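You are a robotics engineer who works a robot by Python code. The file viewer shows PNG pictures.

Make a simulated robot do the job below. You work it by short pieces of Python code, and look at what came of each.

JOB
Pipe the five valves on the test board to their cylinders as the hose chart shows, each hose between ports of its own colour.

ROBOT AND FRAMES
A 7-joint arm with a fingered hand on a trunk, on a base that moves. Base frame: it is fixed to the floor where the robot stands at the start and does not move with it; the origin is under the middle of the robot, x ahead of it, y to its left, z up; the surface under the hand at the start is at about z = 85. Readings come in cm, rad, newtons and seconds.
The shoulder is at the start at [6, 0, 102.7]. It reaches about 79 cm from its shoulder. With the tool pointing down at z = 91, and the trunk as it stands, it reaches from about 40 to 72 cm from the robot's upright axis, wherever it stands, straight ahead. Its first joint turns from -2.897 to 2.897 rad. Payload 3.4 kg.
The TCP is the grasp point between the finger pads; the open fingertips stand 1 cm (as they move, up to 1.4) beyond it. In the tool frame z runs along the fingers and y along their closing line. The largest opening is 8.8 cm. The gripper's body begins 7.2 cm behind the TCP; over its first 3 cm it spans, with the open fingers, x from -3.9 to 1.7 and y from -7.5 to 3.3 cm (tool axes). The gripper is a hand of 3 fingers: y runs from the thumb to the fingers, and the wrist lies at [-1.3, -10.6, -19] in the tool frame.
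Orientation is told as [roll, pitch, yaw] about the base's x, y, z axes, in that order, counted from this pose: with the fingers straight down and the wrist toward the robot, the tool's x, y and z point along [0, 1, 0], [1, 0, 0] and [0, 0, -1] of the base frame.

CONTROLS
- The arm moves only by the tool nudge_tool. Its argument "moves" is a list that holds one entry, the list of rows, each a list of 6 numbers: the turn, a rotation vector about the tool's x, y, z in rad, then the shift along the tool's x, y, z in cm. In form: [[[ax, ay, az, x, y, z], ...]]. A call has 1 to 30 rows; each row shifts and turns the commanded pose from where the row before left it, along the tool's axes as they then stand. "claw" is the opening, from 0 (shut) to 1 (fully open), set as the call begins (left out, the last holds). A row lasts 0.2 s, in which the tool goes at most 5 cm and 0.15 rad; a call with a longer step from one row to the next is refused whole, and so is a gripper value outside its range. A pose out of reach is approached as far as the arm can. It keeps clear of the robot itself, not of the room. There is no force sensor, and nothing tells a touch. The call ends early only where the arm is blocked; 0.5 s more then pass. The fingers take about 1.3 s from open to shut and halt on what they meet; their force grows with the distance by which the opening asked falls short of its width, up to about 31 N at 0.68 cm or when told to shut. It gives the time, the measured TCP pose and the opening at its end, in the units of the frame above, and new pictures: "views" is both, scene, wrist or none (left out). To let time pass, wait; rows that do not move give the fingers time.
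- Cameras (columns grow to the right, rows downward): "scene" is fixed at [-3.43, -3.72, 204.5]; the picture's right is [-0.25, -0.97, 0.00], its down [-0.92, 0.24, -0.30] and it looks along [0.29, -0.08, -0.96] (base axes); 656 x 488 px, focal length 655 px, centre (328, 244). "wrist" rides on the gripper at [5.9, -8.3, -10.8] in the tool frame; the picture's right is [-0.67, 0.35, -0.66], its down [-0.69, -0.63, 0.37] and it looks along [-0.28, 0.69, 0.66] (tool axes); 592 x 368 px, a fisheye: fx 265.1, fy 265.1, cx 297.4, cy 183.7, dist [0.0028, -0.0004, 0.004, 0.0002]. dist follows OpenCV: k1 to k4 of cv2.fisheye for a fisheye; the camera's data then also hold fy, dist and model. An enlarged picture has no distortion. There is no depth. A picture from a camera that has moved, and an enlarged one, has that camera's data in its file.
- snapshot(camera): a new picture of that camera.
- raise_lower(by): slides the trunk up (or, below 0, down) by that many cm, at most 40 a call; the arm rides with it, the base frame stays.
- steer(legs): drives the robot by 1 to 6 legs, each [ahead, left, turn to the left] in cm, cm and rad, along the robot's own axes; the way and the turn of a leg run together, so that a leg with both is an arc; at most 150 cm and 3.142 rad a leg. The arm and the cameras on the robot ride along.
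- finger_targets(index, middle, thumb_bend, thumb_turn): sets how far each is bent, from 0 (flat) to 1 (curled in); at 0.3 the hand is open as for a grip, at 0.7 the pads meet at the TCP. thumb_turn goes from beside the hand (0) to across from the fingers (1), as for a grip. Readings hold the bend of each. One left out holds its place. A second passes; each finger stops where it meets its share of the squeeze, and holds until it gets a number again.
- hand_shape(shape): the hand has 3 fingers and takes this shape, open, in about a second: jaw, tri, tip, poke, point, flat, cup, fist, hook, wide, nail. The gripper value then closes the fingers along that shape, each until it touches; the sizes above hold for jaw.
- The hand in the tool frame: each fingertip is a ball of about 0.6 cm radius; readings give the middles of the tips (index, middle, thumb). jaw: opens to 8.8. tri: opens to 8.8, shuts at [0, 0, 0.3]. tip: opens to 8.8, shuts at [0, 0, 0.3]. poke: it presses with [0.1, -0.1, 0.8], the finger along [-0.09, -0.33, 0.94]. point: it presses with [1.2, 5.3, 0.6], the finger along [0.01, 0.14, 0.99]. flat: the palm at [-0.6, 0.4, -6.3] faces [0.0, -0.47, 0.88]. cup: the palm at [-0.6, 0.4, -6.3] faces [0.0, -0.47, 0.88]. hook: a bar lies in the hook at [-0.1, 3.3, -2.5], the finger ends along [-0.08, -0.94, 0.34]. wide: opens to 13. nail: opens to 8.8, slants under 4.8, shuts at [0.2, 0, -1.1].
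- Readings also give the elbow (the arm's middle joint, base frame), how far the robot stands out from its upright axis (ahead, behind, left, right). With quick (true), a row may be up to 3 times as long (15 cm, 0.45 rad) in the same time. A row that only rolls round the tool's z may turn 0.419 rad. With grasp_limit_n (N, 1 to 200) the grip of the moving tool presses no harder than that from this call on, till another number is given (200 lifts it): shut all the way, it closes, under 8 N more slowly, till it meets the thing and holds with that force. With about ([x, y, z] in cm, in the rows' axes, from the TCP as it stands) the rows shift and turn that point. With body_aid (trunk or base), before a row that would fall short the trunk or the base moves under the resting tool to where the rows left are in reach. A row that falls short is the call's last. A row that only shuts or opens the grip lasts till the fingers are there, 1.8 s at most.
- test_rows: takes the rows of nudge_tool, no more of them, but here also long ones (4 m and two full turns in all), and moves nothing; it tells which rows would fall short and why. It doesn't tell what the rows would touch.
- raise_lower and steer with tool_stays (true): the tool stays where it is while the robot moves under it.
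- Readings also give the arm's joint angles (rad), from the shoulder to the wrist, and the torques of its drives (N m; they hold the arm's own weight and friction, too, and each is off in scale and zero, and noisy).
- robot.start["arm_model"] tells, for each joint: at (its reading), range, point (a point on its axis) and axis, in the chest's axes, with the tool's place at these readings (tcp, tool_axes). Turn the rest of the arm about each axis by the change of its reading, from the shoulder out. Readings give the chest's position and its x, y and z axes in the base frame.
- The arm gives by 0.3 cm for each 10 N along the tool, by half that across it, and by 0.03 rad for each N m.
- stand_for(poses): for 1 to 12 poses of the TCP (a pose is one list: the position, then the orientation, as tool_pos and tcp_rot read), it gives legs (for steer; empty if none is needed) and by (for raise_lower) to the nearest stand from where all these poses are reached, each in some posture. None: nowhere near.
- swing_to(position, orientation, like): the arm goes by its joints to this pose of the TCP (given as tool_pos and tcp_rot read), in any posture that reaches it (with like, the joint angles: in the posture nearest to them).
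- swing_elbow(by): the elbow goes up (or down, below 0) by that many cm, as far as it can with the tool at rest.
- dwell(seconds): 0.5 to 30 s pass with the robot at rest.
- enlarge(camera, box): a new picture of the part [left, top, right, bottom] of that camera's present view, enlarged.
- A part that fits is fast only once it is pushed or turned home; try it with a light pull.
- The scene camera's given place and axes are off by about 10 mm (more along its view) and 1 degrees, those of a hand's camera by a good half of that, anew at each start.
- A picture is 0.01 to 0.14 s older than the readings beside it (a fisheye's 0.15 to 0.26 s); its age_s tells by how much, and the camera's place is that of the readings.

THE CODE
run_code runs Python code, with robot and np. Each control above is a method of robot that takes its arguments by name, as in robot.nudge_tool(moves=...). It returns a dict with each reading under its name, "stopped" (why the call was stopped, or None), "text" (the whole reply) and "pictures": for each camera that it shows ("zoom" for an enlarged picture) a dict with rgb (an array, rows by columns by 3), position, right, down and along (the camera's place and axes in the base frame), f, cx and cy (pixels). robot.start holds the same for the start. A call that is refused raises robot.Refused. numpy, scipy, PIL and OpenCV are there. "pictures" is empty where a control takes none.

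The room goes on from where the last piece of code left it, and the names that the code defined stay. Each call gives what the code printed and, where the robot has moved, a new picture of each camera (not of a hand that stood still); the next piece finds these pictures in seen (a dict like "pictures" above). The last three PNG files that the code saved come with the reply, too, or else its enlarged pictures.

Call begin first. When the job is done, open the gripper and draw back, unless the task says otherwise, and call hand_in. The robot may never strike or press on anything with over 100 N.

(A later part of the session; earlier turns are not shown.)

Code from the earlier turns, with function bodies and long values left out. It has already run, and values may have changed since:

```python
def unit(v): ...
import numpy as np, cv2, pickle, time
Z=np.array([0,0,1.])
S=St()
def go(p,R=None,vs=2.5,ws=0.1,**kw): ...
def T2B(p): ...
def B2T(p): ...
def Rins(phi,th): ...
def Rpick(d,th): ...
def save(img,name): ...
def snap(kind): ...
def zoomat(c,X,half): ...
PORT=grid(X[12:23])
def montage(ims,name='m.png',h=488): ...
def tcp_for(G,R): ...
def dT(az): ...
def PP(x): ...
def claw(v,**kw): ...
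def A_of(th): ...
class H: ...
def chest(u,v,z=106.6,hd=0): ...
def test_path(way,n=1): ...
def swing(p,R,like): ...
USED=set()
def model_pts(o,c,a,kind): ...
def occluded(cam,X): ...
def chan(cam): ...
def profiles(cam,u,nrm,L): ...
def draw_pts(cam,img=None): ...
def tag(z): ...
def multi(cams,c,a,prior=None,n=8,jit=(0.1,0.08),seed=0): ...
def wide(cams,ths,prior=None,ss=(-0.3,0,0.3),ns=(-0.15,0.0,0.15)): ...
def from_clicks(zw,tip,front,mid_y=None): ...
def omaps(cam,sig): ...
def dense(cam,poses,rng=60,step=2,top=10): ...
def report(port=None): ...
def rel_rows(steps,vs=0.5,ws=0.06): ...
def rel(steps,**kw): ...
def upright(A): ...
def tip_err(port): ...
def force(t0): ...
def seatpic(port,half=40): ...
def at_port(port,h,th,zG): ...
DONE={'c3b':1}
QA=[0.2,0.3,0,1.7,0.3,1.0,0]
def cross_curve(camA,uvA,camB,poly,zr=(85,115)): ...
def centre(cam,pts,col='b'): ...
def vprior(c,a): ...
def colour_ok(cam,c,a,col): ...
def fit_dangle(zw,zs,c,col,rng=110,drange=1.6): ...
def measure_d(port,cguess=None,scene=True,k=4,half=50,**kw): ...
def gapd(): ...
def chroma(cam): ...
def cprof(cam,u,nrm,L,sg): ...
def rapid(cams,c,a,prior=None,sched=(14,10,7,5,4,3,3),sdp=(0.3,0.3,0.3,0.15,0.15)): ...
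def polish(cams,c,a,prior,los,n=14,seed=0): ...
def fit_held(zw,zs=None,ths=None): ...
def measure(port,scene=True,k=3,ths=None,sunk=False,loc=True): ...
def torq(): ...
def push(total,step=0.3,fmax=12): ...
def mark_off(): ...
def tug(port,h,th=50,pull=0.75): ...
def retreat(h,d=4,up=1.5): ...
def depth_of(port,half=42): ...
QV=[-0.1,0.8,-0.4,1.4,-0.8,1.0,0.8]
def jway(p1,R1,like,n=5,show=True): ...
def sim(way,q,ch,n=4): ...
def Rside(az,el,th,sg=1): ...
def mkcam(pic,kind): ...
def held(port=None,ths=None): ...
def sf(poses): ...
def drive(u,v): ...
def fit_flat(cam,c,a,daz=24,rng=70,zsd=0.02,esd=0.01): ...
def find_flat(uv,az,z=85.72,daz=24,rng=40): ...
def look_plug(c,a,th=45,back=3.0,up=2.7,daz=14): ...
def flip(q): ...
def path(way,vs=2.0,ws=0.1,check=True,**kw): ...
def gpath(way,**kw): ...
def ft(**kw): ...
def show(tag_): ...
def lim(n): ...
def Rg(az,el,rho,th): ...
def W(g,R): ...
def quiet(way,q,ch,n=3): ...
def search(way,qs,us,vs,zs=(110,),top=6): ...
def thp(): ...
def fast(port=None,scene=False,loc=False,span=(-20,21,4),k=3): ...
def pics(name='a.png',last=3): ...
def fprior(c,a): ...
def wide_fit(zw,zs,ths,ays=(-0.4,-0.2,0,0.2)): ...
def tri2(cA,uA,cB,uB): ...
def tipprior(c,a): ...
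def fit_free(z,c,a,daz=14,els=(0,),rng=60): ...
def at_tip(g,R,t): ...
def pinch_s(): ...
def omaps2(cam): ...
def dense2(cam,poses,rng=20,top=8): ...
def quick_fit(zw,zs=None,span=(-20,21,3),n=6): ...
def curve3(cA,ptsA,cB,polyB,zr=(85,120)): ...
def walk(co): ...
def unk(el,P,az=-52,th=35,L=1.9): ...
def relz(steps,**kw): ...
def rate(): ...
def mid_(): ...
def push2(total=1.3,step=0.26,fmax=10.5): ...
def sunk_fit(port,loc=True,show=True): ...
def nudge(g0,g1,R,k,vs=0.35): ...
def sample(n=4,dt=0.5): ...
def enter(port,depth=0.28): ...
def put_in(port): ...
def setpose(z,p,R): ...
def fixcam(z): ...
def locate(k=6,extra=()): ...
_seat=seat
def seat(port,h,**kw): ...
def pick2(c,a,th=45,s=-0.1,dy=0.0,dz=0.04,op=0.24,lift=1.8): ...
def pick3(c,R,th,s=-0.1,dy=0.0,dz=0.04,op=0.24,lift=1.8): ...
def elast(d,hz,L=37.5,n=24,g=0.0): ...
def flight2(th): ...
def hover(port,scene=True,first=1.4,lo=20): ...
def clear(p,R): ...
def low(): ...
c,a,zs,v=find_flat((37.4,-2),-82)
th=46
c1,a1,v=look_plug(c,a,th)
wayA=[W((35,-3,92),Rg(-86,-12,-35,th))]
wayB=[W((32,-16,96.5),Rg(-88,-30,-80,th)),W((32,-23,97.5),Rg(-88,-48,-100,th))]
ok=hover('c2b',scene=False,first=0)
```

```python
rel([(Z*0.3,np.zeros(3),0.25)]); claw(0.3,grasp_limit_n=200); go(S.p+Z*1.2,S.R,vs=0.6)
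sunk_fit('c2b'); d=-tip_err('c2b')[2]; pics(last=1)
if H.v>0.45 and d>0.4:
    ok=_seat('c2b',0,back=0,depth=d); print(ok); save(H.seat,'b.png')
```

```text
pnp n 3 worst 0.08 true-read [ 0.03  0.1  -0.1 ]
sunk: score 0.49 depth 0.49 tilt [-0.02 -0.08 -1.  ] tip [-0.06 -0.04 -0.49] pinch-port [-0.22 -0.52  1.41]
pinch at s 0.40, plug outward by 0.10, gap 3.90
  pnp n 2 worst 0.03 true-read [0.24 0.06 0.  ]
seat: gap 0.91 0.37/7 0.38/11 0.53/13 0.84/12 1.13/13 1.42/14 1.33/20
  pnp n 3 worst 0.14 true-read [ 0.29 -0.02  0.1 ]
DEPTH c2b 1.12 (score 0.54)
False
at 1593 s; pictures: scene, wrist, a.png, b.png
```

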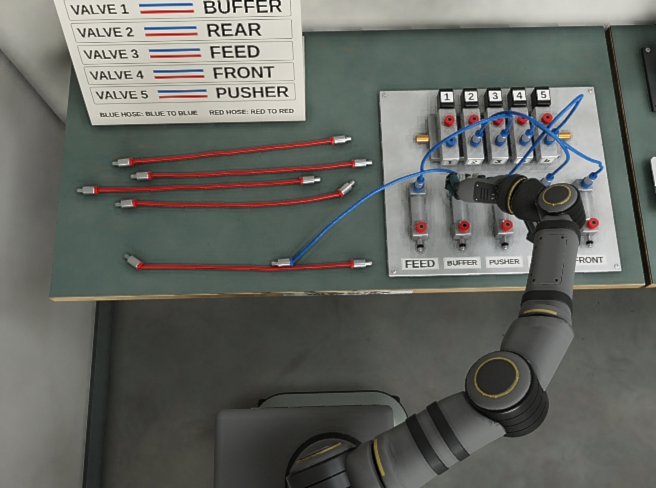

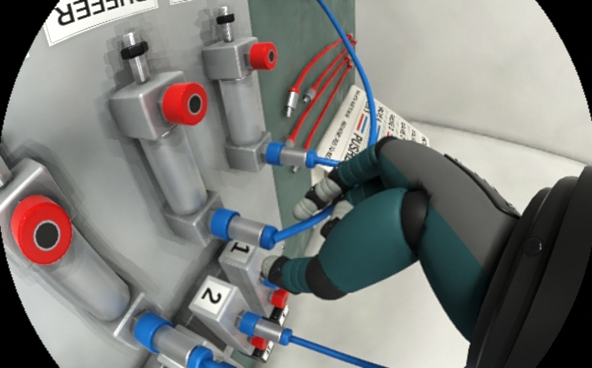

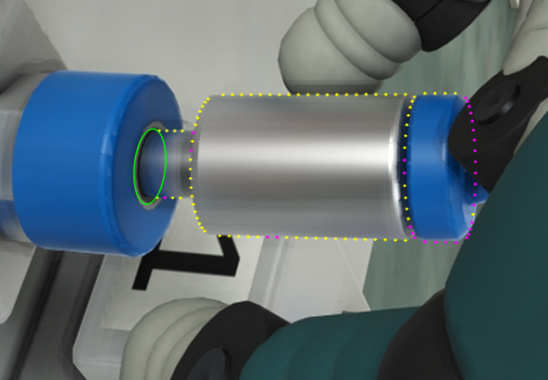

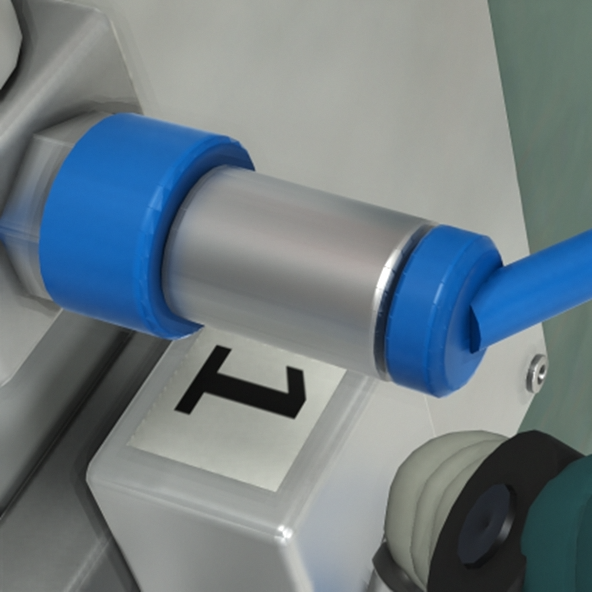

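```python
ok=_seat('c2b',0,back=0,depth=1.08); print(ok); save(H.seat,'b.png')
```

```text
pnp n 2 worst 0.02 true-read [0.13 0.08 0.01]
NOT CLOSED [[ 0.15  1.03  0.36]
 [-0.68 -0.18 -4.06]
 [-0.03 -0.19  0.28]] [0.66, 0.94, 0.7, 1.0]
False
at 1596 s; pictures: scene, wrist, b.png
```

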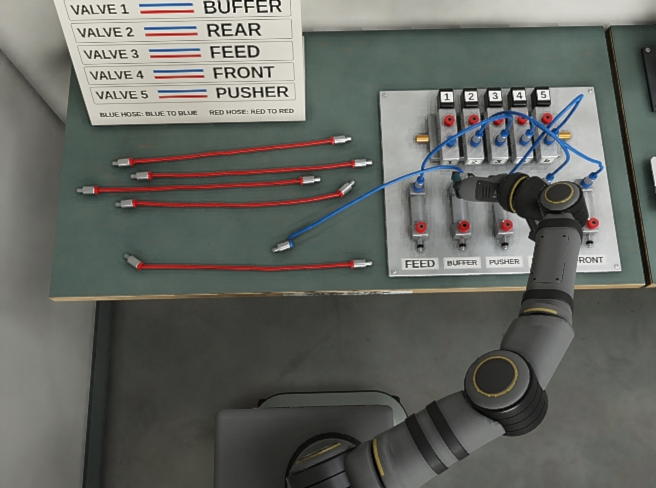

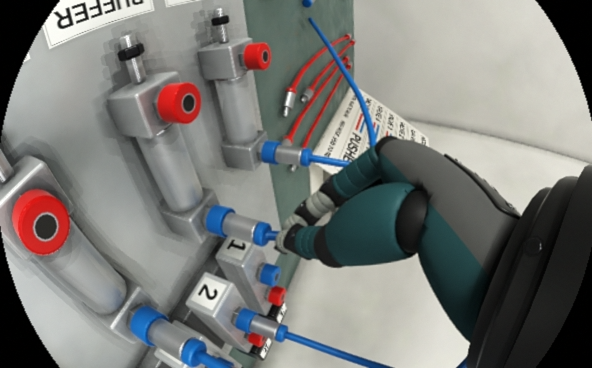

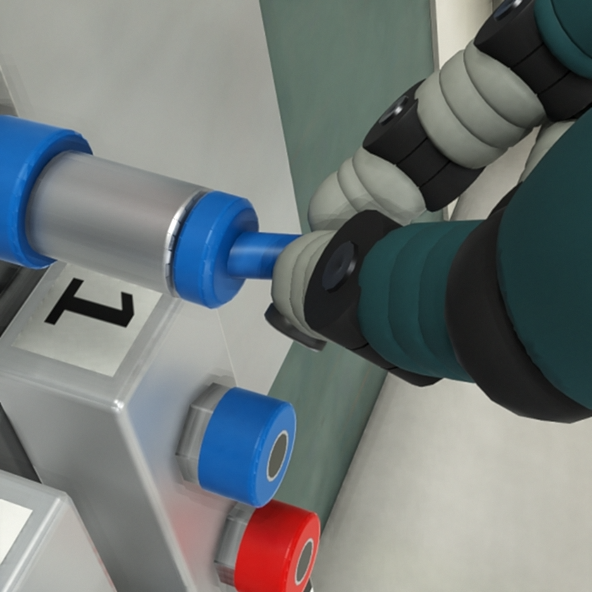

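```python
def press(port,depth,op=0.28,fmin=19,fmax=27):
    H.t0=torq(); p0=S.p.copy(); log=[]; cmd=0; need=1.2-depth+0.22
    for k in range(9):
        dz=0.6 if k==0 else 0.3; rel([(-Z*dz,np.zeros(3),0.17)]); cmd+=dz; F=force(H.t0); mv=p0[2]-S.p[2]; log.append('%.2f/%.0f'%(mv,-F[2]))
        if (mv>need and -F[2]>fmin) or -F[2]>fmax or mv>need+0.9: break
    print('press: gap %.2f'%gapd(),' '.join(log)); im=zoomat(snap('wrist'),PORT[port]+Z*2,50)['rgb']
    rel([(Z*(cmd-mv+0.2),np.zeros(3),0.3)]); claw(op); USED.add(port)
    locate(k=3); d,v=depth_of(port); print('DEPTH %s %.2f (score %.2f)'%(port,d,v)); DONE[port]=d; montage([im,H.seat],'b.png',450); return d
rel([(-S.R[:,1]*0.5,np.zeros(3),0.2)]); print(S.tips)
press('c2b',1.1,fmin=22)
```

```text
[[ 0.13  0.88  0.37]
 [-0.67 -0.22 -4.91]
 [ 0.07 -0.08  0.26]]
press: gap 1.09 0.33/5 0.44/7 0.54/8 0.57/14 0.71/20 0.76/24
  pnp n 3 worst 0.05 true-read [0.07 0.08 0.05]
DEPTH c2b 1.19 (score 0.60)
at 1606 s; pictures: scene, wrist, b.png
```

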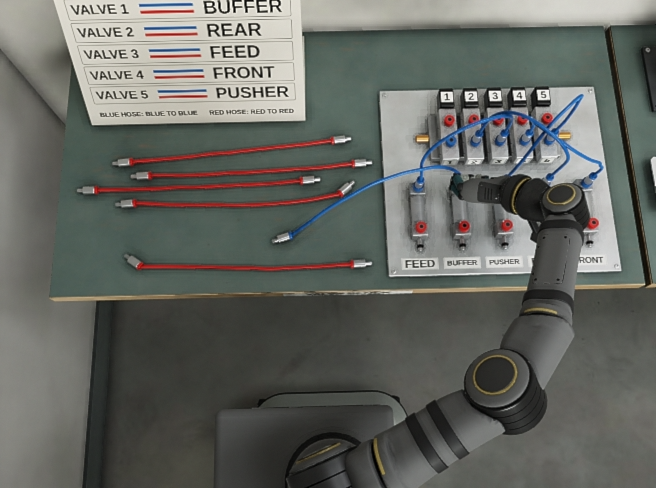

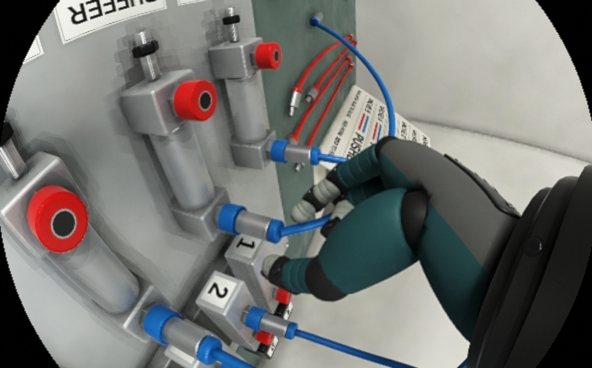

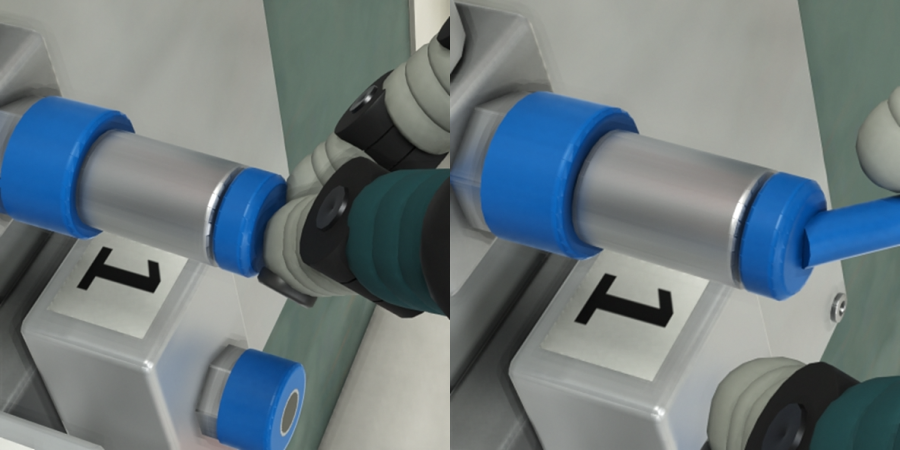

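```python
retreat(0,d=5,up=0.6); go(S.p-dT(0)*6+Z*3,S.R,vs=1.5)
sc=snap('scene')
z=zoomat(sc,T2B([38,-8,88]),100); save(z['rgb'],'a.png')
```

```text
at 1610 s; pictures: scene, wrist, a.png
```

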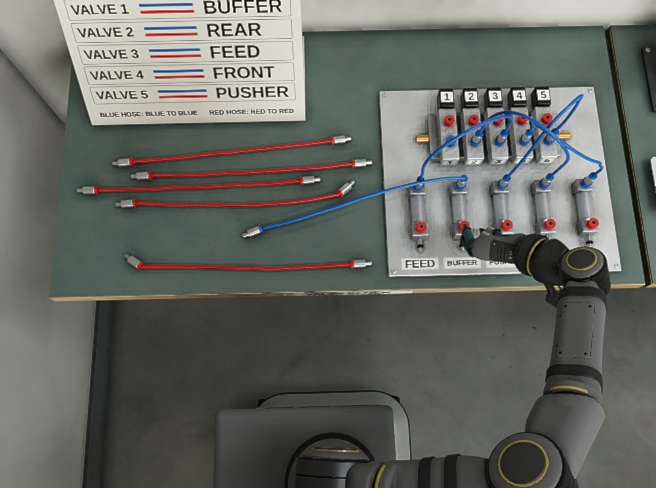

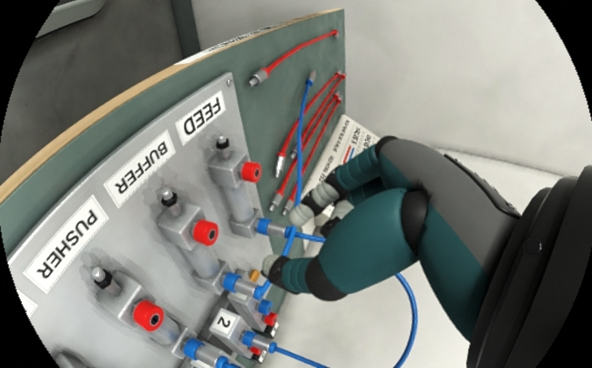

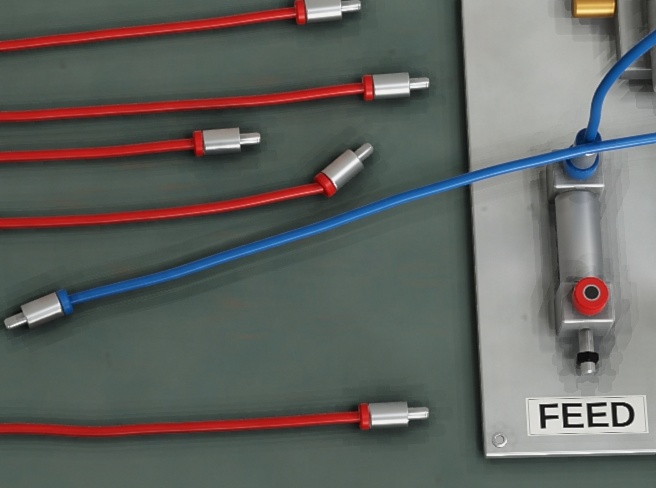

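```python
H.col='b'; c,a,zs,v=find_flat((35.2,8.6),112)
Wc=snap('wrist'); save(zoomat(Wc,PORT['c2b']+Z*3,50)['rgb'],'a.png')
th=46
def flight3(th):
    return [W((36,6,93),Rg(105,-5,0,th)),W((38,-1,105),Rg(98,-5,0,th)),W((41,-10,115),Rg(90,-8,0,th)),W((47,-18,117),Rg(70,-18,5,th)),W((52.5,-23,112),Rg(42,-45,14,th)),W((52.5,-26,104),Rg(28,-75,27,th)),W((50.4,-28.4,97.3),Rins(-125,th))]
way=[W((35.8,6.5,88.5),Rpick(a,th)),W(B2T(c),Rpick(a,th))]+flight3(th)+[W((50.1,-28.7,93.3),Rins(-125,th+6))]
print([round(clear(*w),1) for w in way])
out=search(way,[[0.6,0.5,0.2,1.7,0.8,1.2,-1.4],QA],(-14,-10,-6),(-20,-15,-10,-5,0),zs=(110,))
```

```text
plug [35.097  8.489 85.72 ] az 111.1 score 0.64
[9, 9, 9, 9, 9, 9, 9, 9, 9, 9]
margin 0.51 base (-14,-10,110) posture 1 elbow z 115 [ 0.48  0.87  0.53  1.84  1.26  0.57 -1.39] [-0.08  1.2  -0.37  0.75 -0.6   1.01  0.64]
margin 0.51 base (-14,-10,110) posture 0 elbow z 115 [ 0.41  0.84  0.44  1.84  1.33  0.63 -1.42] [-0.1   1.21 -0.43  0.75 -0.54  1.    0.63]
margin 0.50 base (-14,-15,110) posture 1 elbow z 115 [ 0.43  0.91  0.62  1.83  1.33  0.45 -1.42] [-0.13  1.18 -0.28  0.76 -0.7   1.09  0.73]
margin 0.50 base (-14,-15,110) posture 0 elbow z 115 [ 0.33  0.87  0.5   1.83  1.43  0.52 -1.45] [-0.16  1.19 -0.34  0.76 -0.63  1.08  0.71]
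margin 0.47 base (-10,0,110) posture 0 elbow z 119 [ 0.59  0.76  0.32  1.95  1.22  0.83 -1.48] [-0.01  1.1  -0.53  1.01 -0.5   0.73  0.54]
margin 0.47 base (-10,0,110) posture 1 elbow z 119 [ 0.62  0.77  0.35  1.95  1.19  0.81 -1.47] [ 0.01  1.09 -0.5   1.01 -0.53  0.74  0.56]
at 1610 s; pictures: a.png
```

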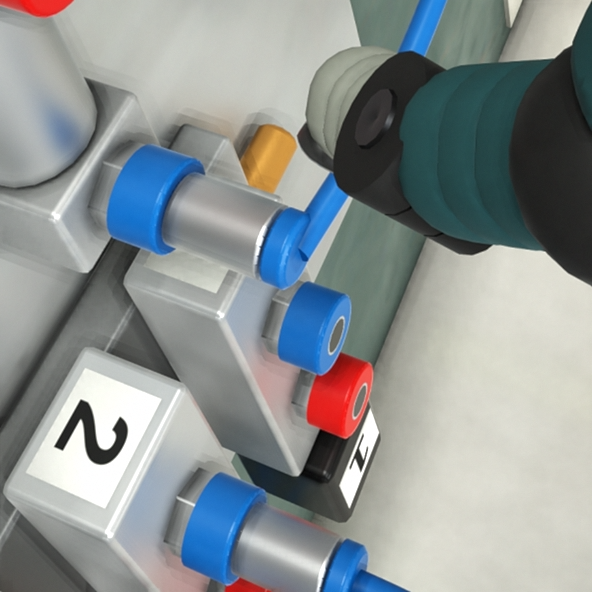

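```python
def flight3(th):
    return [W((36,6,93),Rg(105,-12,0,th)),W((38,-1,106),Rg(98,-16,0,th)),W((41,-10,118),Rg(90,-6,0,th)),W((47.5,-19,121),Rg(66,2,5,th)),W((52.5,-24,115),Rg(36,-15,12,th)),W((53,-26,106),Rg(24,-48,25,th)),W((50.6,-28.3,97.8),Rg(18,-82,35,th))]
way=[W((35.8,6.5,88.5),Rpick(a,th)),W(B2T(c),Rpick(a,th))]+flight3(th)+[W((50.1,-28.7,93.3),Rins(-128,th+6))]
out=search(way,[[0.6,0.5,0.2,1.7,0.8,1.2,-1.4],QA],(-14,-10,-6),(-20,-15,-10,-5,0),zs=(110,))
```

```text
margin 0.58 base (-14,-15,110) posture 0 elbow z 115 [ 0.33  0.87  0.5   1.83  1.43  0.52 -1.45] [-0.21  1.29 -0.56  0.64 -0.38  1.13  0.65]
margin 0.58 base (-14,-15,110) posture 1 elbow z 115 [ 0.43  0.91  0.62  1.83  1.33  0.45 -1.42] [-0.2   1.28 -0.53  0.64 -0.41  1.14  0.66]
margin 0.57 base (-14,-10,110) posture 0 elbow z 114 [ 0.41  0.84  0.44  1.84  1.33  0.63 -1.42] [-0.13  1.31 -0.63  0.62 -0.3   1.07  0.57]
margin 0.57 base (-14,-10,110) posture 1 elbow z 114 [ 0.48  0.87  0.53  1.84  1.26  0.57 -1.39] [-0.12  1.3  -0.58  0.62 -0.35  1.07  0.58]
margin 0.54 base (-14,-20,110) posture 0 elbow z 114 [ 0.26  0.91  0.57  1.79  1.52  0.41 -1.49] [-0.27  1.31 -0.54  0.58 -0.39  1.23  0.7 ]
margin 0.49 base (-14,-20,110) posture 1 elbow z 113 [ 0.38  0.99  0.73  1.79  1.38  0.3  -1.46] [ 0.1   1.35  0.75  0.57  1.5  -1.49 -2.28]
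at 1610 s; pictures: none, as the robot has not moved
```

```python
drive(-30,-10); go(S.p+Z*10,S.R)
swing(T2B([14,3,106]),Rpick(a,th),[0.45,0.5,0.4,1.8,1.2,1.0,-1.3])
drive(-12,-10); print(B2T(S.p))
path([(tcp_for(c+Z*8-2*a,Rpick(a,th)),Rpick(a,th))],vs=2.2)
c1,a1,v=look_plug(c,a,th); save(H.look,'a.png'); fl=flight3(th)
print(test_path([W(B2T(c1+Z*1.8),Rpick(a1,th))]+fl+[W((50.1,-28.7,93.3),Rins(-128,th))]))
```

```text
swing q [ 0.49   0.169  0.377  2.1    1.192  0.946 -0.998] elbow [-16.734 -12.432 135.14 ]
[ 31.826   2.954 106.1  ]
wrist fit [35.17   8.365 85.725] az 111.6 score 0.84 shift [ 0.073 -0.124  0.005]
True
at 1621 s; pictures: scene, wrist, a.png
```

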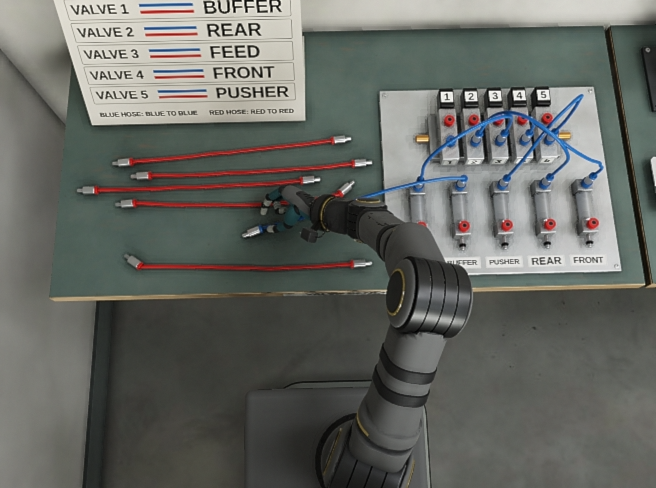

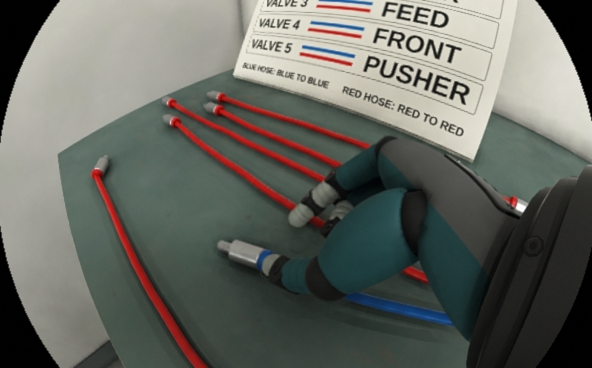

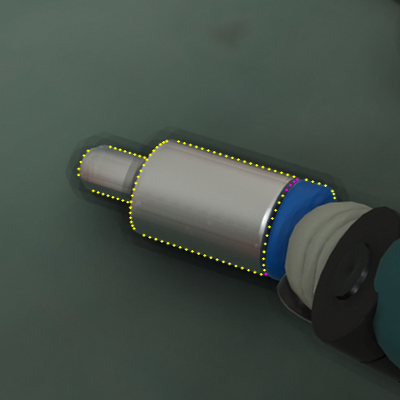

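```python
H.shots=[]
if pick2(c1,a1,th):
    path(fl[:5],vs=2.2,ws=0.12,check=False); print('gap %.2f'%gapd())
    fast(span=(-20,21,4)); pinch_s(); pics(last=1)
```

```text
go err [ 0.167 -0.277  0.297] 0.0057006164548373366
pick err [ 0.03 -0.08  0.03] tip gaps 2.24 2.30 2.21 mid [0.105 0.07  0.375]
gap 1.94
t1634 score 0.24/0.00 th 29.3 ay 0.09 c [-0.19   0.043  0.819] dtip 0.00 axis [0.821 0.569 0.043]
pinch at s 0.08, plug outward by 0.63, gap 1.94
at 1634 s; pictures: scene, wrist, a.png
```

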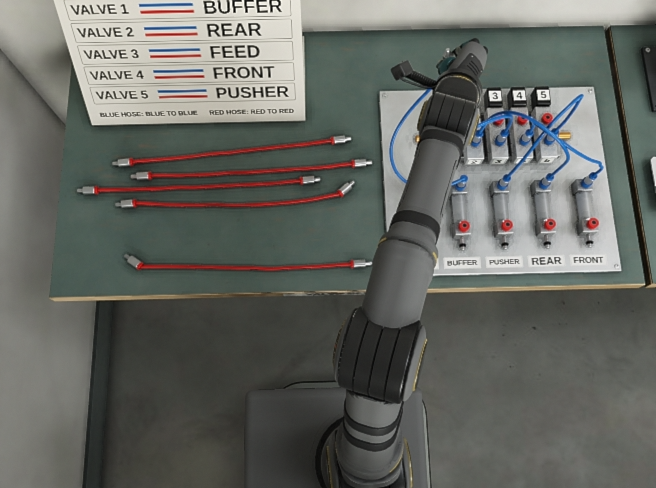

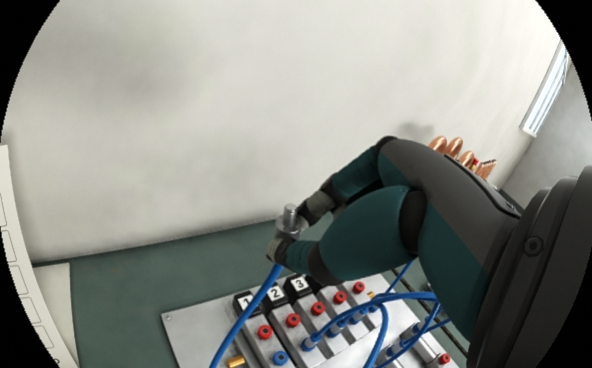

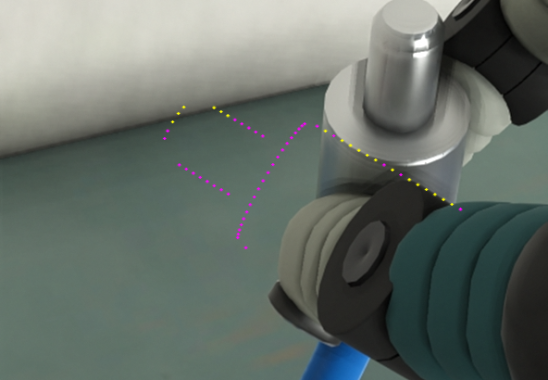

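```python
back=[W((47.5,-17,117),Rg(66,15,5,th)),W((41,-7,112),Rg(90,15,0,th)),W((37,1,101),Rg(100,10,0,th)),W((35.5,6.8,90),Rg(108,3,0,th))]
path(back,vs=2.0,ws=0.1); print('gap %.2f'%gapd())
```

```text
gap 1.40
at 1644 s; pictures: scene, wrist
```

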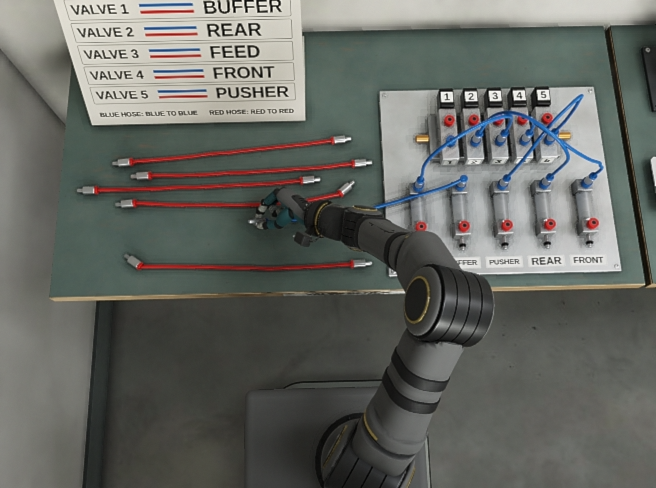

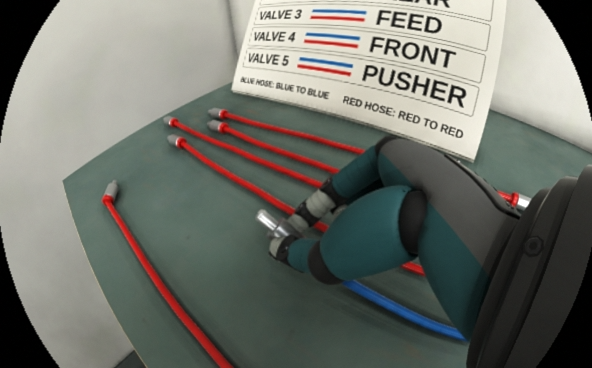

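```python
path([W((35.4,7.5,86.2),Rg(108,0,0,30))],vs=1.0); claw(0.32,grasp_limit_n=200); go(S.p+Z*6,S.R,vs=1.0)
path([W((33,-2,100),Rg(108,0,0,40))],vs=2)
sc=snap('scene'); z=zoomat(sc,T2B([38,-8,88]),130); save(z['rgb'],'a.png')
```

```text
at 1654 s; pictures: scene, wrist, a.png
```

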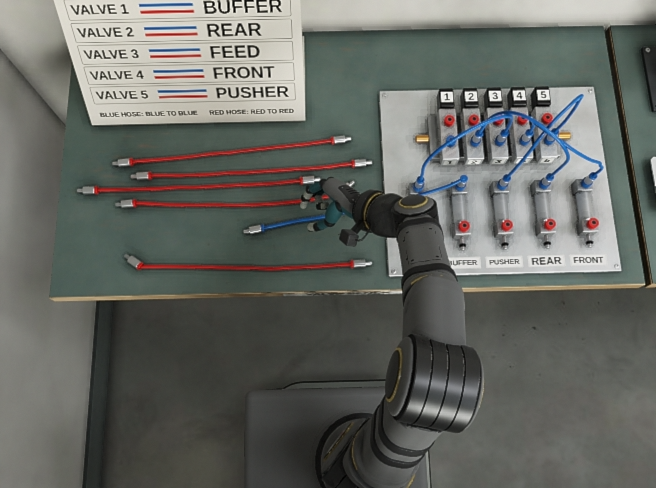

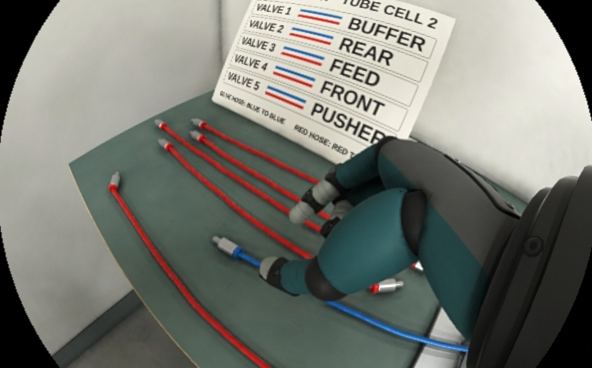

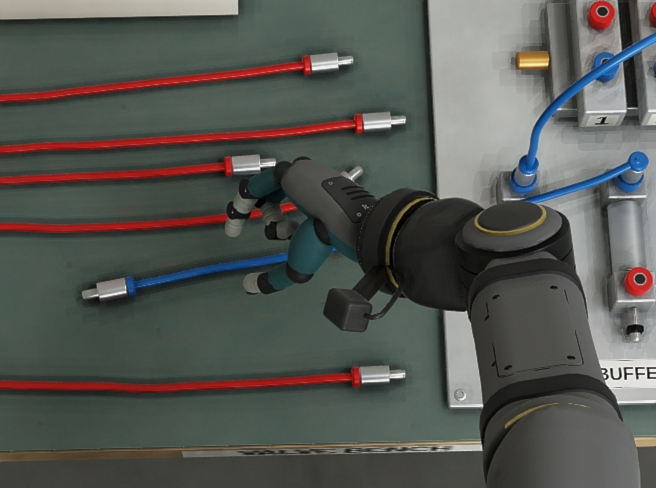

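```python
H.col='b'; c,a,zs,v=find_flat((35.7,8.5),102)
th=48
def flight4(th):
    return [W((37,5,91),Rg(102,-15,40,th)),W((40,-1,97),Rg(95,-50,95,th)),W((45,-7,100),Rg(80,-75,106,th)),W((51,-15,102),Rg(45,-85,108,th)),W((53.5,-23,101),Rg(-5,-88,108,th)),W((50.6,-28.2,97.6),Rins(-130,th))]
way=[W((35.8,6.5,88.5),Rpick(a,th)),W(B2T(c),Rpick(a,th))]+flight4(th)+[W((50.1,-28.7,93.3),Rins(-130,th+8))]
print([round(clear(*w),1) for w in way])
q=sim(way,S.q,(S.cp,S.cR))
out=search(way,[S.q,QA,QV],(-14,-10,-6,-2),(-25,-20,-15,-10,-5,0),zs=(110,))
```

```text
plug [35.528  8.17  85.72 ] az 99.9 score 0.66
[9, 9, 9, 9, 9, 9, 9, 9, 9]
[35.839  6.276 88.651] q [ 0.617  0.846  0.648  2.061  1.749  0.455 -1.806] err 0.00 elbow [ 12.424 -20.689 125.432] wrist [ 27.986 -10.278 100.416]
[35.567  7.946 85.871] q [ 0.538  0.933  0.603  2.032  1.905  0.47  -1.978] err 0.00 elbow [ 14.258 -19.949 123.457] wrist [27.715 -8.608 97.636]
[36.945  4.794 91.171] q [ 0.501  0.831  0.429  2.155  2.074  1.025 -2.729] err 0.01 elbow [ 13.248 -19.039 125.474] wrist [ 24.501 -12.035  97.177]
[39.864 -1.169 97.166] q [ 0.511  0.777  0.265  1.883  1.544  1.33  -3.002] err 5.38 elbow [ 12.274 -19.333 126.472] wrist [ 30.721 -20.513 101.279]
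[ 44.84   -7.072 100.209] q [ 1.058  0.848  0.983  1.771  0.798  0.683 -2.857] err 4.29 elbow [  6.526 -26.743 126.014] wrist [ 33.653 -22.192 111.186]
[ 50.852 -14.945 102.222] q [ 0.967  0.696  0.944  1.732  0.666  0.175 -2.349] err 0.01 elbow [  6.48  -23.471 128.916] wrist [ 34.677 -19.921 115.924]
[ 53.458 -22.852 101.226] q [-0.042  0.636 -0.164  1.499  1.946 -0.285 -2.611] err 0.03 elbow [ 12.059  -9.829 129.17 ] wrist [ 39.98  -13.722 115.69 ]
[ 50.697 -28.084  97.827] q [ 0.044  1.177  0.017  0.64   2.153 -1.28  -2.456] err 0.01 elbow [ 19.206 -11.11  117.039] wrist [ 50.14  -12.266 112.779]
[ 50.176 -28.61   93.546] q [ 0.17   1.098  0.195  0.89   2.019 -1.131 -2.249] err 0.00 elbow [ 18.33  -13.589 119.084] wrist [ 48.211 -14.473 109.989]
margin 0.43 base (-10,-25,110) posture 2 elbow z 113 [ 0.4   1.04  0.91  2.02 -0.2  -0.35  0.25] [-0.73  1.38 -1.25  1.02  0.4   1.11  0.53]
margin 0.36 base (-10,-20,110) posture 2 elbow z 113 [ 0.68  1.16  1.04  2.1  -0.09 -0.27 -0.09] [-0.67  1.38 -1.28  1.09  0.44  1.02  0.44]
margin 0.32 base (-10,0,110) posture 2 elbow z 105 [ 1.25  1.12  1.01  2.09  0.54  0.28 -1.04] [-0.2   1.36 -1.18  0.94  0.46  0.81  0.18]
margin 0.29 base (-6,-25,110) posture 2 elbow z 111 [ 0.38  0.96  0.89  2.17 -0.2  -0.47  0.31] [-0.94  1.48 -1.47  1.33  0.69  1.07  0.35]
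margin 0.26 base (-6,0,110) posture 2 elbow z 108 [ 1.33  1.03  0.97  2.25  0.84  0.29 -1.36] [-0.38  1.43 -1.39  1.26  0.83  0.74 -0.08]
margin 0.22 base (-6,-20,110) posture 2 elbow z 110 [ 0.72  1.14  1.05  2.25 -0.07 -0.37 -0.12] [-0.87  1.52 -1.51  1.38  0.79  1.    0.22]
at 1654 s; pictures: 2648_zoom.png
```

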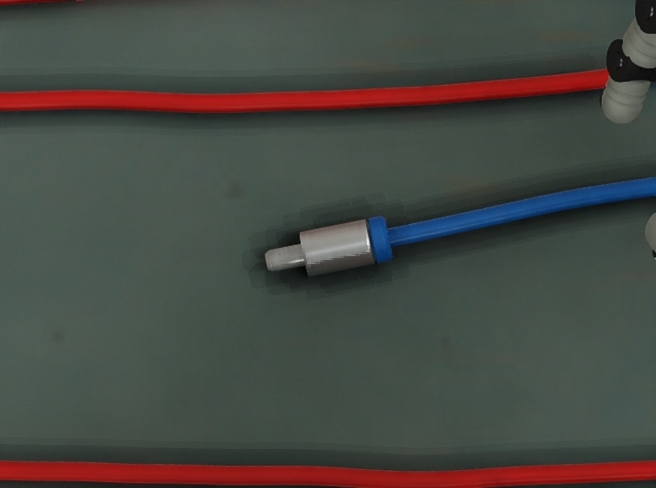

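```python
q=sim(way,np.array([0.4,1.04,0.91,2.02,-0.2,-0.35,0.25]),chest(-10,-25,110))
print()
out=search(way,[[0.4,1.04,0.91,2.02,-0.2,-0.35,0.25],[-0.7,0.4,0,1.9,-0.2,-0.3,1.2],[-0.3,0.8,0.2,1.9,-0.8,-0.5,1.0]],(-14,-10,-6),(-35,-30,-25,-20),zs=(110,))
```

```text
[35.839  6.276 88.651] q [ 0.395  1.042  0.906  2.018 -0.208 -0.347  0.252] err 0.00 elbow [ 18.844 -31.62  121.328] wrist [ 27.989 -10.282 100.408]
[35.567  7.946 85.871] q [ 0.305  1.125  0.851  1.959 -0.212 -0.402  0.238] err 0.00 elbow [ 20.186 -29.933 119.198] wrist [27.717 -8.612 97.628]
[36.945  4.794 91.171] q [ 0.333  1.009  0.756  2.136 -0.546 -0.911 -0.064] err 0.00 elbow [ 18.921 -30.476 121.772] wrist [ 24.504 -12.037  97.167]
[39.864 -1.169 97.166] q [ 0.396  0.786  0.566  2.037 -1.284 -1.029 -0.345] err 0.00 elbow [ 15.665 -31.249 126.373] wrist [ 30.726 -20.517 101.182]
[ 44.84   -7.072 100.209] q [ 0.354  0.498  0.488  1.961 -1.493 -0.688 -0.105] err 0.00 elbow [ 10.801 -28.777 131.446] wrist [ 33.661 -22.194 111.181]
[ 50.852 -14.945 102.222] q [ 0.181  0.398  0.36   1.882 -0.936 -0.164 -0.258] err 0.00 elbow [  9.131 -26.219 132.78 ] wrist [ 34.684 -19.928 115.926]
[ 53.458 -22.852 101.226] q [-1.003  0.936 -1.117  1.551  0.272  0.32  -0.257] err 0.00 elbow [ 10.428  -8.284 124.255] wrist [ 39.984 -13.734 115.693]
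[ 50.697 -28.084  97.827] q [-0.629  1.405 -1.31   0.755  0.336  1.343  0.488] err 0.00 elbow [ 18.902 -12.537 113.451] wrist [ 50.143 -12.273 112.785]
[ 50.176 -28.61   93.546] q [-0.72   1.36  -1.221  1.023  0.356  1.105  0.549] err 0.00 elbow [ 17.517 -10.515 114.312] wrist [ 48.212 -14.481 109.995]

margin 0.48 base (-10,-30,110) posture 2 elbow z 114 [-0.31  0.78  0.28  1.91 -0.55 -0.51  1.15] [-0.61  1.2  -0.74  0.9  -0.18  1.21  0.84]
margin 0.48 base (-10,-30,110) posture 1 elbow z 115 [-0.44  0.76  0.12  1.91 -0.6  -0.55  1.29] [-0.54  1.14 -0.55  0.9  -0.37  1.23  0.91]
margin 0.48 base (-10,-30,110) posture 0 elbow z 112 [ 0.19  1.04  0.85  1.91 -0.08 -0.37  0.25] [-0.75  1.39 -1.21  0.9   0.34  1.22  0.63]
margin 0.47 base (-6,-35,110) posture 1 elbow z 117 [-0.65  0.76  0.08  1.92 -0.34 -0.55  1.19] [-0.82  1.13 -0.8   1.1  -0.14  1.2   0.91]
margin 0.47 base (-6,-35,110) posture 2 elbow z 116 [-0.5   0.77  0.25  1.92 -0.27 -0.52  1.02] [-0.9   1.23 -1.02  1.1   0.09  1.2   0.8 ]
margin 0.47 base (-6,-35,110) posture 0 elbow z 112 [-0.02  1.    0.8   1.92  0.1  -0.49  0.23] [-0.99  1.46 -1.4   1.1   0.55  1.27  0.59]
at 1654 s; pictures: none, as the robot has not moved
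```

```python
go(S.p+Z*6,S.R); drive(-30,-10); drive(-30,-30)
swing(T2B([14,3,104]),Rpick(a,th),[-0.44,0.4,0.12,2.0,-0.6,-0.6,1.29])
drive(-10,-30); print(B2T(S.p))
path([(tcp_for(c+Z*8-2*a,Rpick(a,th)),Rpick(a,th))],vs=2.2); claw(0.26)
c1,a1,v=look_plug(c,a,th); save(H.look,'a.png'); fl=flight4(th)
q=sim([W(B2T(c1+Z*1.8),Rpick(a1,th))]+fl,S.q,(S.cp,S.cR))
print(test_path([W(B2T(c1+Z*1.8),Rpick(a1,th))]+fl+[W((50.1,-28.7,93.3),Rins(-130,th+8))]))
```

```text
swing q [-0.213  0.243  0.304  2.101 -1.201 -0.353  1.943] elbow [-14.886 -26.811 134.45 ]
[ 33.777   2.957 103.99 ]
wrist fit [35.72   8.187 85.723] az 100.5 score 0.77 shift [0.193 0.018 0.003]
[35.762  7.964 87.674] q [-0.457  0.823  0.141  1.852 -0.57  -0.542  1.261] err 0.00 elbow [ 14.912 -20.002 125.409] wrist [28.09  -8.679 99.434]
[36.945  4.794 91.171] q [-0.679  0.81  -0.125  2.033 -0.268 -1.123  0.562] err 0.00 elbow [ 12.681 -16.899 125.685] wrist [ 24.503 -12.039  97.169]
[39.864 -1.169 97.166] q [-0.694  0.78  -0.472  1.987 -0.778 -1.458 -0.057] err 0.00 elbow [ 12.656 -17.977 126.555] wrist [ 30.724 -20.518 101.185]
[ 44.84   -7.072 100.209] q [-0.782  0.583 -0.678  1.923 -1.113 -1.021  0.039] err 0.00 elbow [  9.186 -19.738 130.459] wrist [ 33.659 -22.194 111.183]
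[ 50.852 -14.945 102.222] q [-0.874  0.529 -0.749  1.832 -1.103 -0.387  0.34 ] err 0.00 elbow [  7.536 -19.655 131.407] wrist [ 34.682 -19.926 115.929]
[ 53.458 -22.852 101.226] q [-0.792  0.748 -0.632  1.46  -0.711  0.49   0.512] err 0.00 elbow [ 11.226 -17.27  127.401] wrist [ 39.984 -13.733 115.697]
[ 50.697 -28.084  97.827] q [-0.464  1.301 -0.601  0.494 -0.352  1.521  0.731] err 0.01 elbow [ 19.907 -20.045 114.396] wrist [ 50.132 -12.276 112.786]
True
at 1668 s; pictures: scene, wrist, a.png
```

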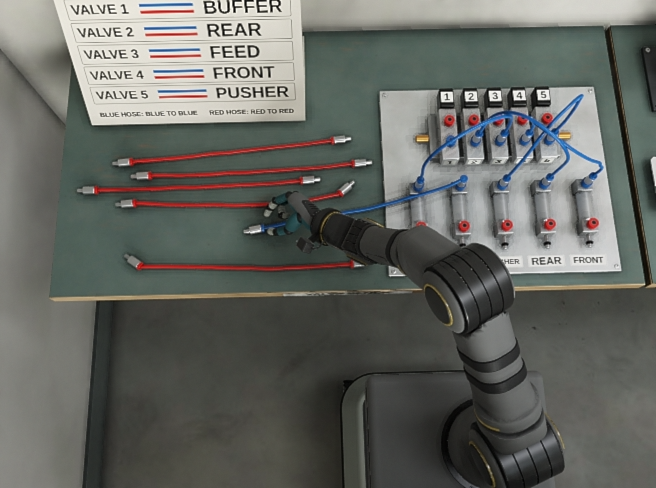

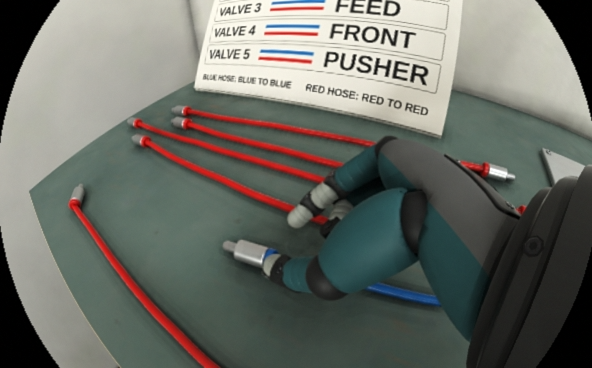

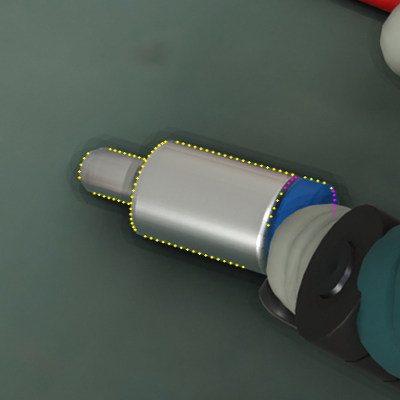

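```python
H.shots=[]
if pick2(c1,a1,th):
    path(fl[:3],vs=2.2,ws=0.14,check=False); print('gap %.2f'%gapd())
    fast(span=(-20,21,4)); pinch_s()
    if H.v>0.45 and 38<thp()<68 and gapd()>1.85:
        t_=thp(); path(flight4(t_)[3:4],vs=2.2,ws=0.14,check=False); fast(span=(-20,21,4)); pinch_s()
    pics(last=2)
```

```text
pick err [ 0.09 -0.02  0.07] tip gaps 2.43 2.43 2.20 mid [-0.005 -0.115  0.22 ]
gap 2.11
t1678 score 0.27/0.00 th 27.2 ay -0.11 c [ 0.571 -0.219  0.454] dtip -0.00 axis [-0.289  0.094 -0.953]
pinch at s -0.45, plug outward by -0.12, gap 2.11
at 1678 s; pictures: scene, wrist, a.png
```

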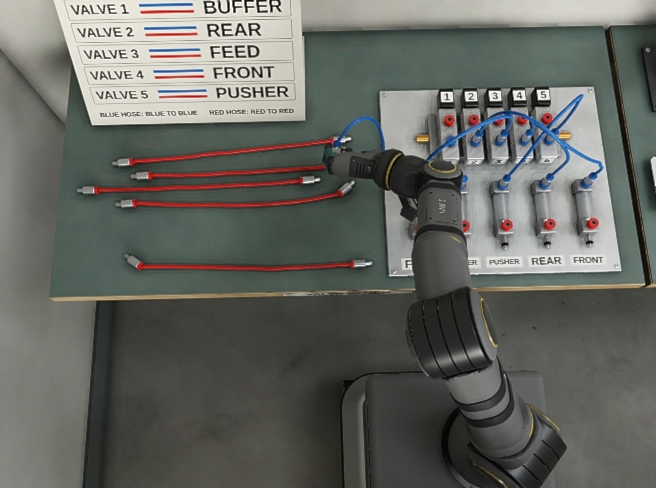

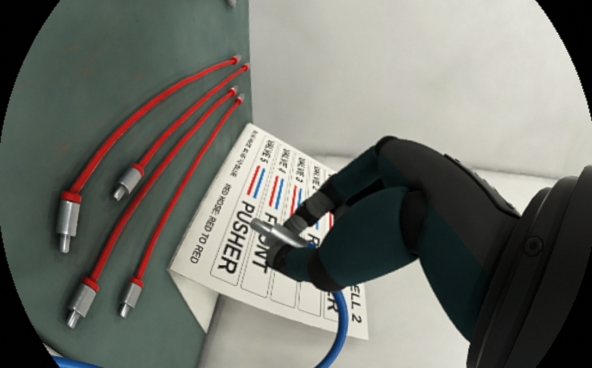

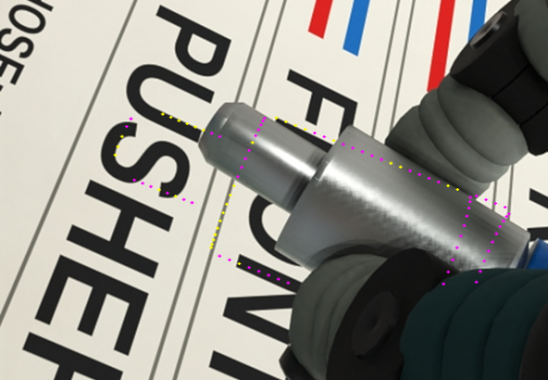

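```python
path([W((54,-11,101),Rg(78,-80,106,48))],vs=1.8,ws=0.12); print('gap %.2f'%gapd())
fast(span=(-4,5,4)); wide_fit(H.zw,None,np.arange(0,72,6)); report(); pinch_s(); H.shots[-1]=(H.zw,None,None,H.C.copy()); pics(last=1)
```

```text
gap 2.11
t1680 score 0.59/0.00 th 34.7 ay 0.06 c [ 0.053 -0.203 -0.074] dtip -0.00 axis [-0.199  0.214 -0.956]
t1680 score 0.47/0.00 th 40.6 ay 0.08 c [ 0.07  -0.198 -0.232] dtip 0.00 axis [-0.098  0.24  -0.966]
pinch at s 0.41, plug outward by -0.41, gap 2.11
at 1680 s; pictures: scene, wrist, a.png
```

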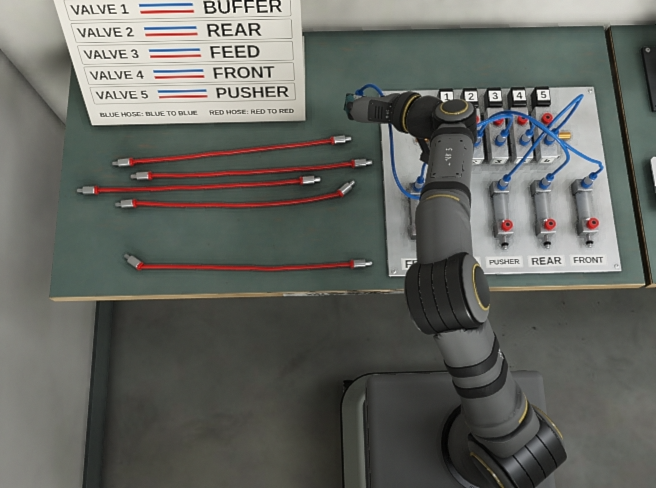

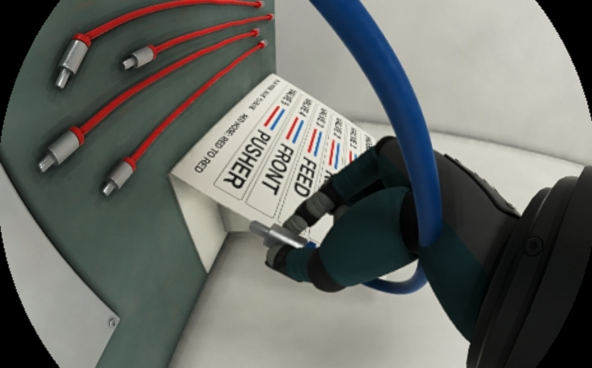

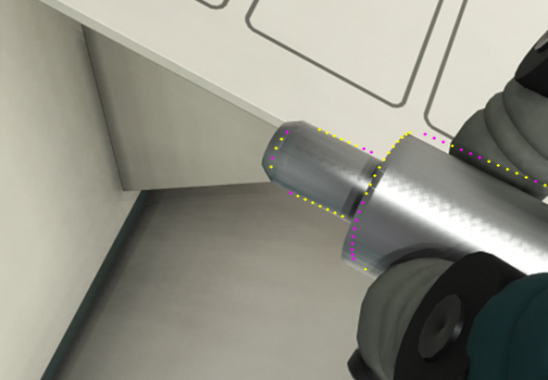

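```python
H.c=H.c*0+np.array([0.05,-0.2,-0.07]); H.a=unit(A_of(34)+[0,0.05,0])
path([W((56,-19,101),Rins(-40,48)),W((55,-25,100.5),Rins(-85,48))],vs=1.8,ws=0.12); print('gap %.2f'%gapd())
fast(span=(-16,25,4)); pinch_s(); pics(last=1)
```

```text
gap 2.21
t1683 score 0.49/0.00 th 42.1 ay -0.01 c [-0.029 -0.099  0.138] dtip -0.00 axis [-0.021  0.104 -0.994]
pinch at s 0.13, plug outward by -0.08, gap 2.21
at 1683 s; pictures: scene, wrist, a.png
```

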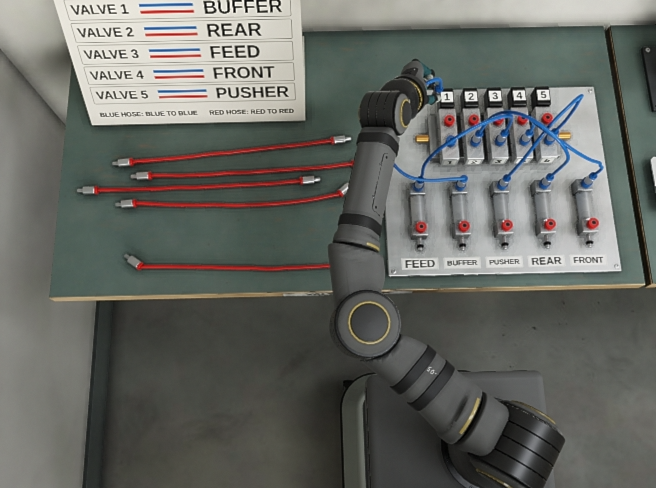

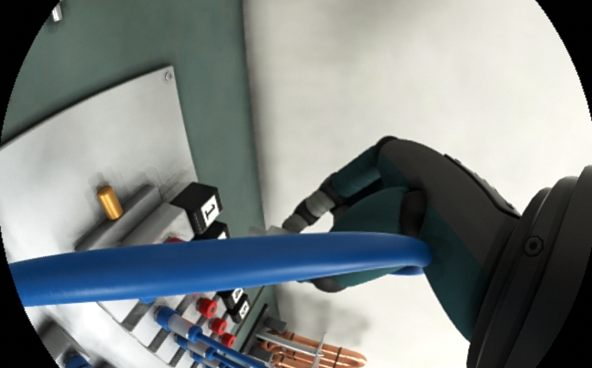

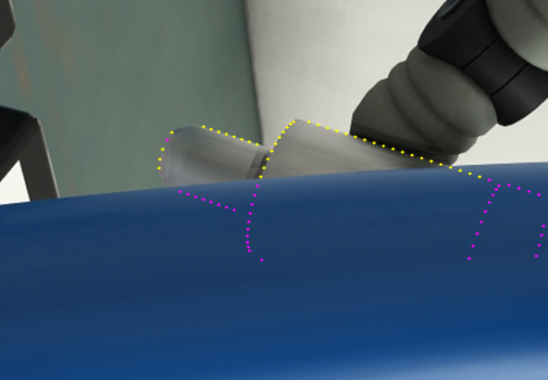

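```python
path([W((52.5,-27.5,99),Rins(-115,46)),W((50.4,-28.5,97),Rins(-135,45))],vs=1.6,ws=0.12); print('gap %.2f'%gapd())
fast('v1b',scene=False,loc=True,span=(-16,21,4),k=5); pinch_s(); pics(last=1); print(list(H.g))
```

```text
TEST: would fall short: row 3, 4, 5 (row 3: joint 7 at its end (1 is at the shoulder); short by 1.5 cm and 0.209 rad; no clear posture reaches the last pose from here; it does with the base 10.0 cm ahead and 0.0 to the left; it does with the tool turned by [0.0, -0.227, 0.122] rad about the base axes; with body_aid the robot looks for a place from which the rows are in reach)
fingertips at the last pose, as now bent (base frame): [[43.9, -39.0, 97.0], [46.0, -36.4, 101.3], [42.8, -37.2, 97.1]]
Traceback (most recent call last):
  File "code302", line 1, in <module>
    path([W((52.5,-27.5,99),Rins(-115,46)),W((50.4,-28.5,97),Rins(-135,45))],vs=1.6,ws=0.12); print('gap %.2f'%gapd())
    ~~~~^^^^^^^^^^^^^^^^^^^^^^^^^^^^^^^^^^^^^^^^^^^^^^^^^^^^^^^^^^^^^^^^^^^^^^^^^^^^^^^^^^^^
RuntimeError: out of reach
at 1683 s; pictures: scene, wrist
```

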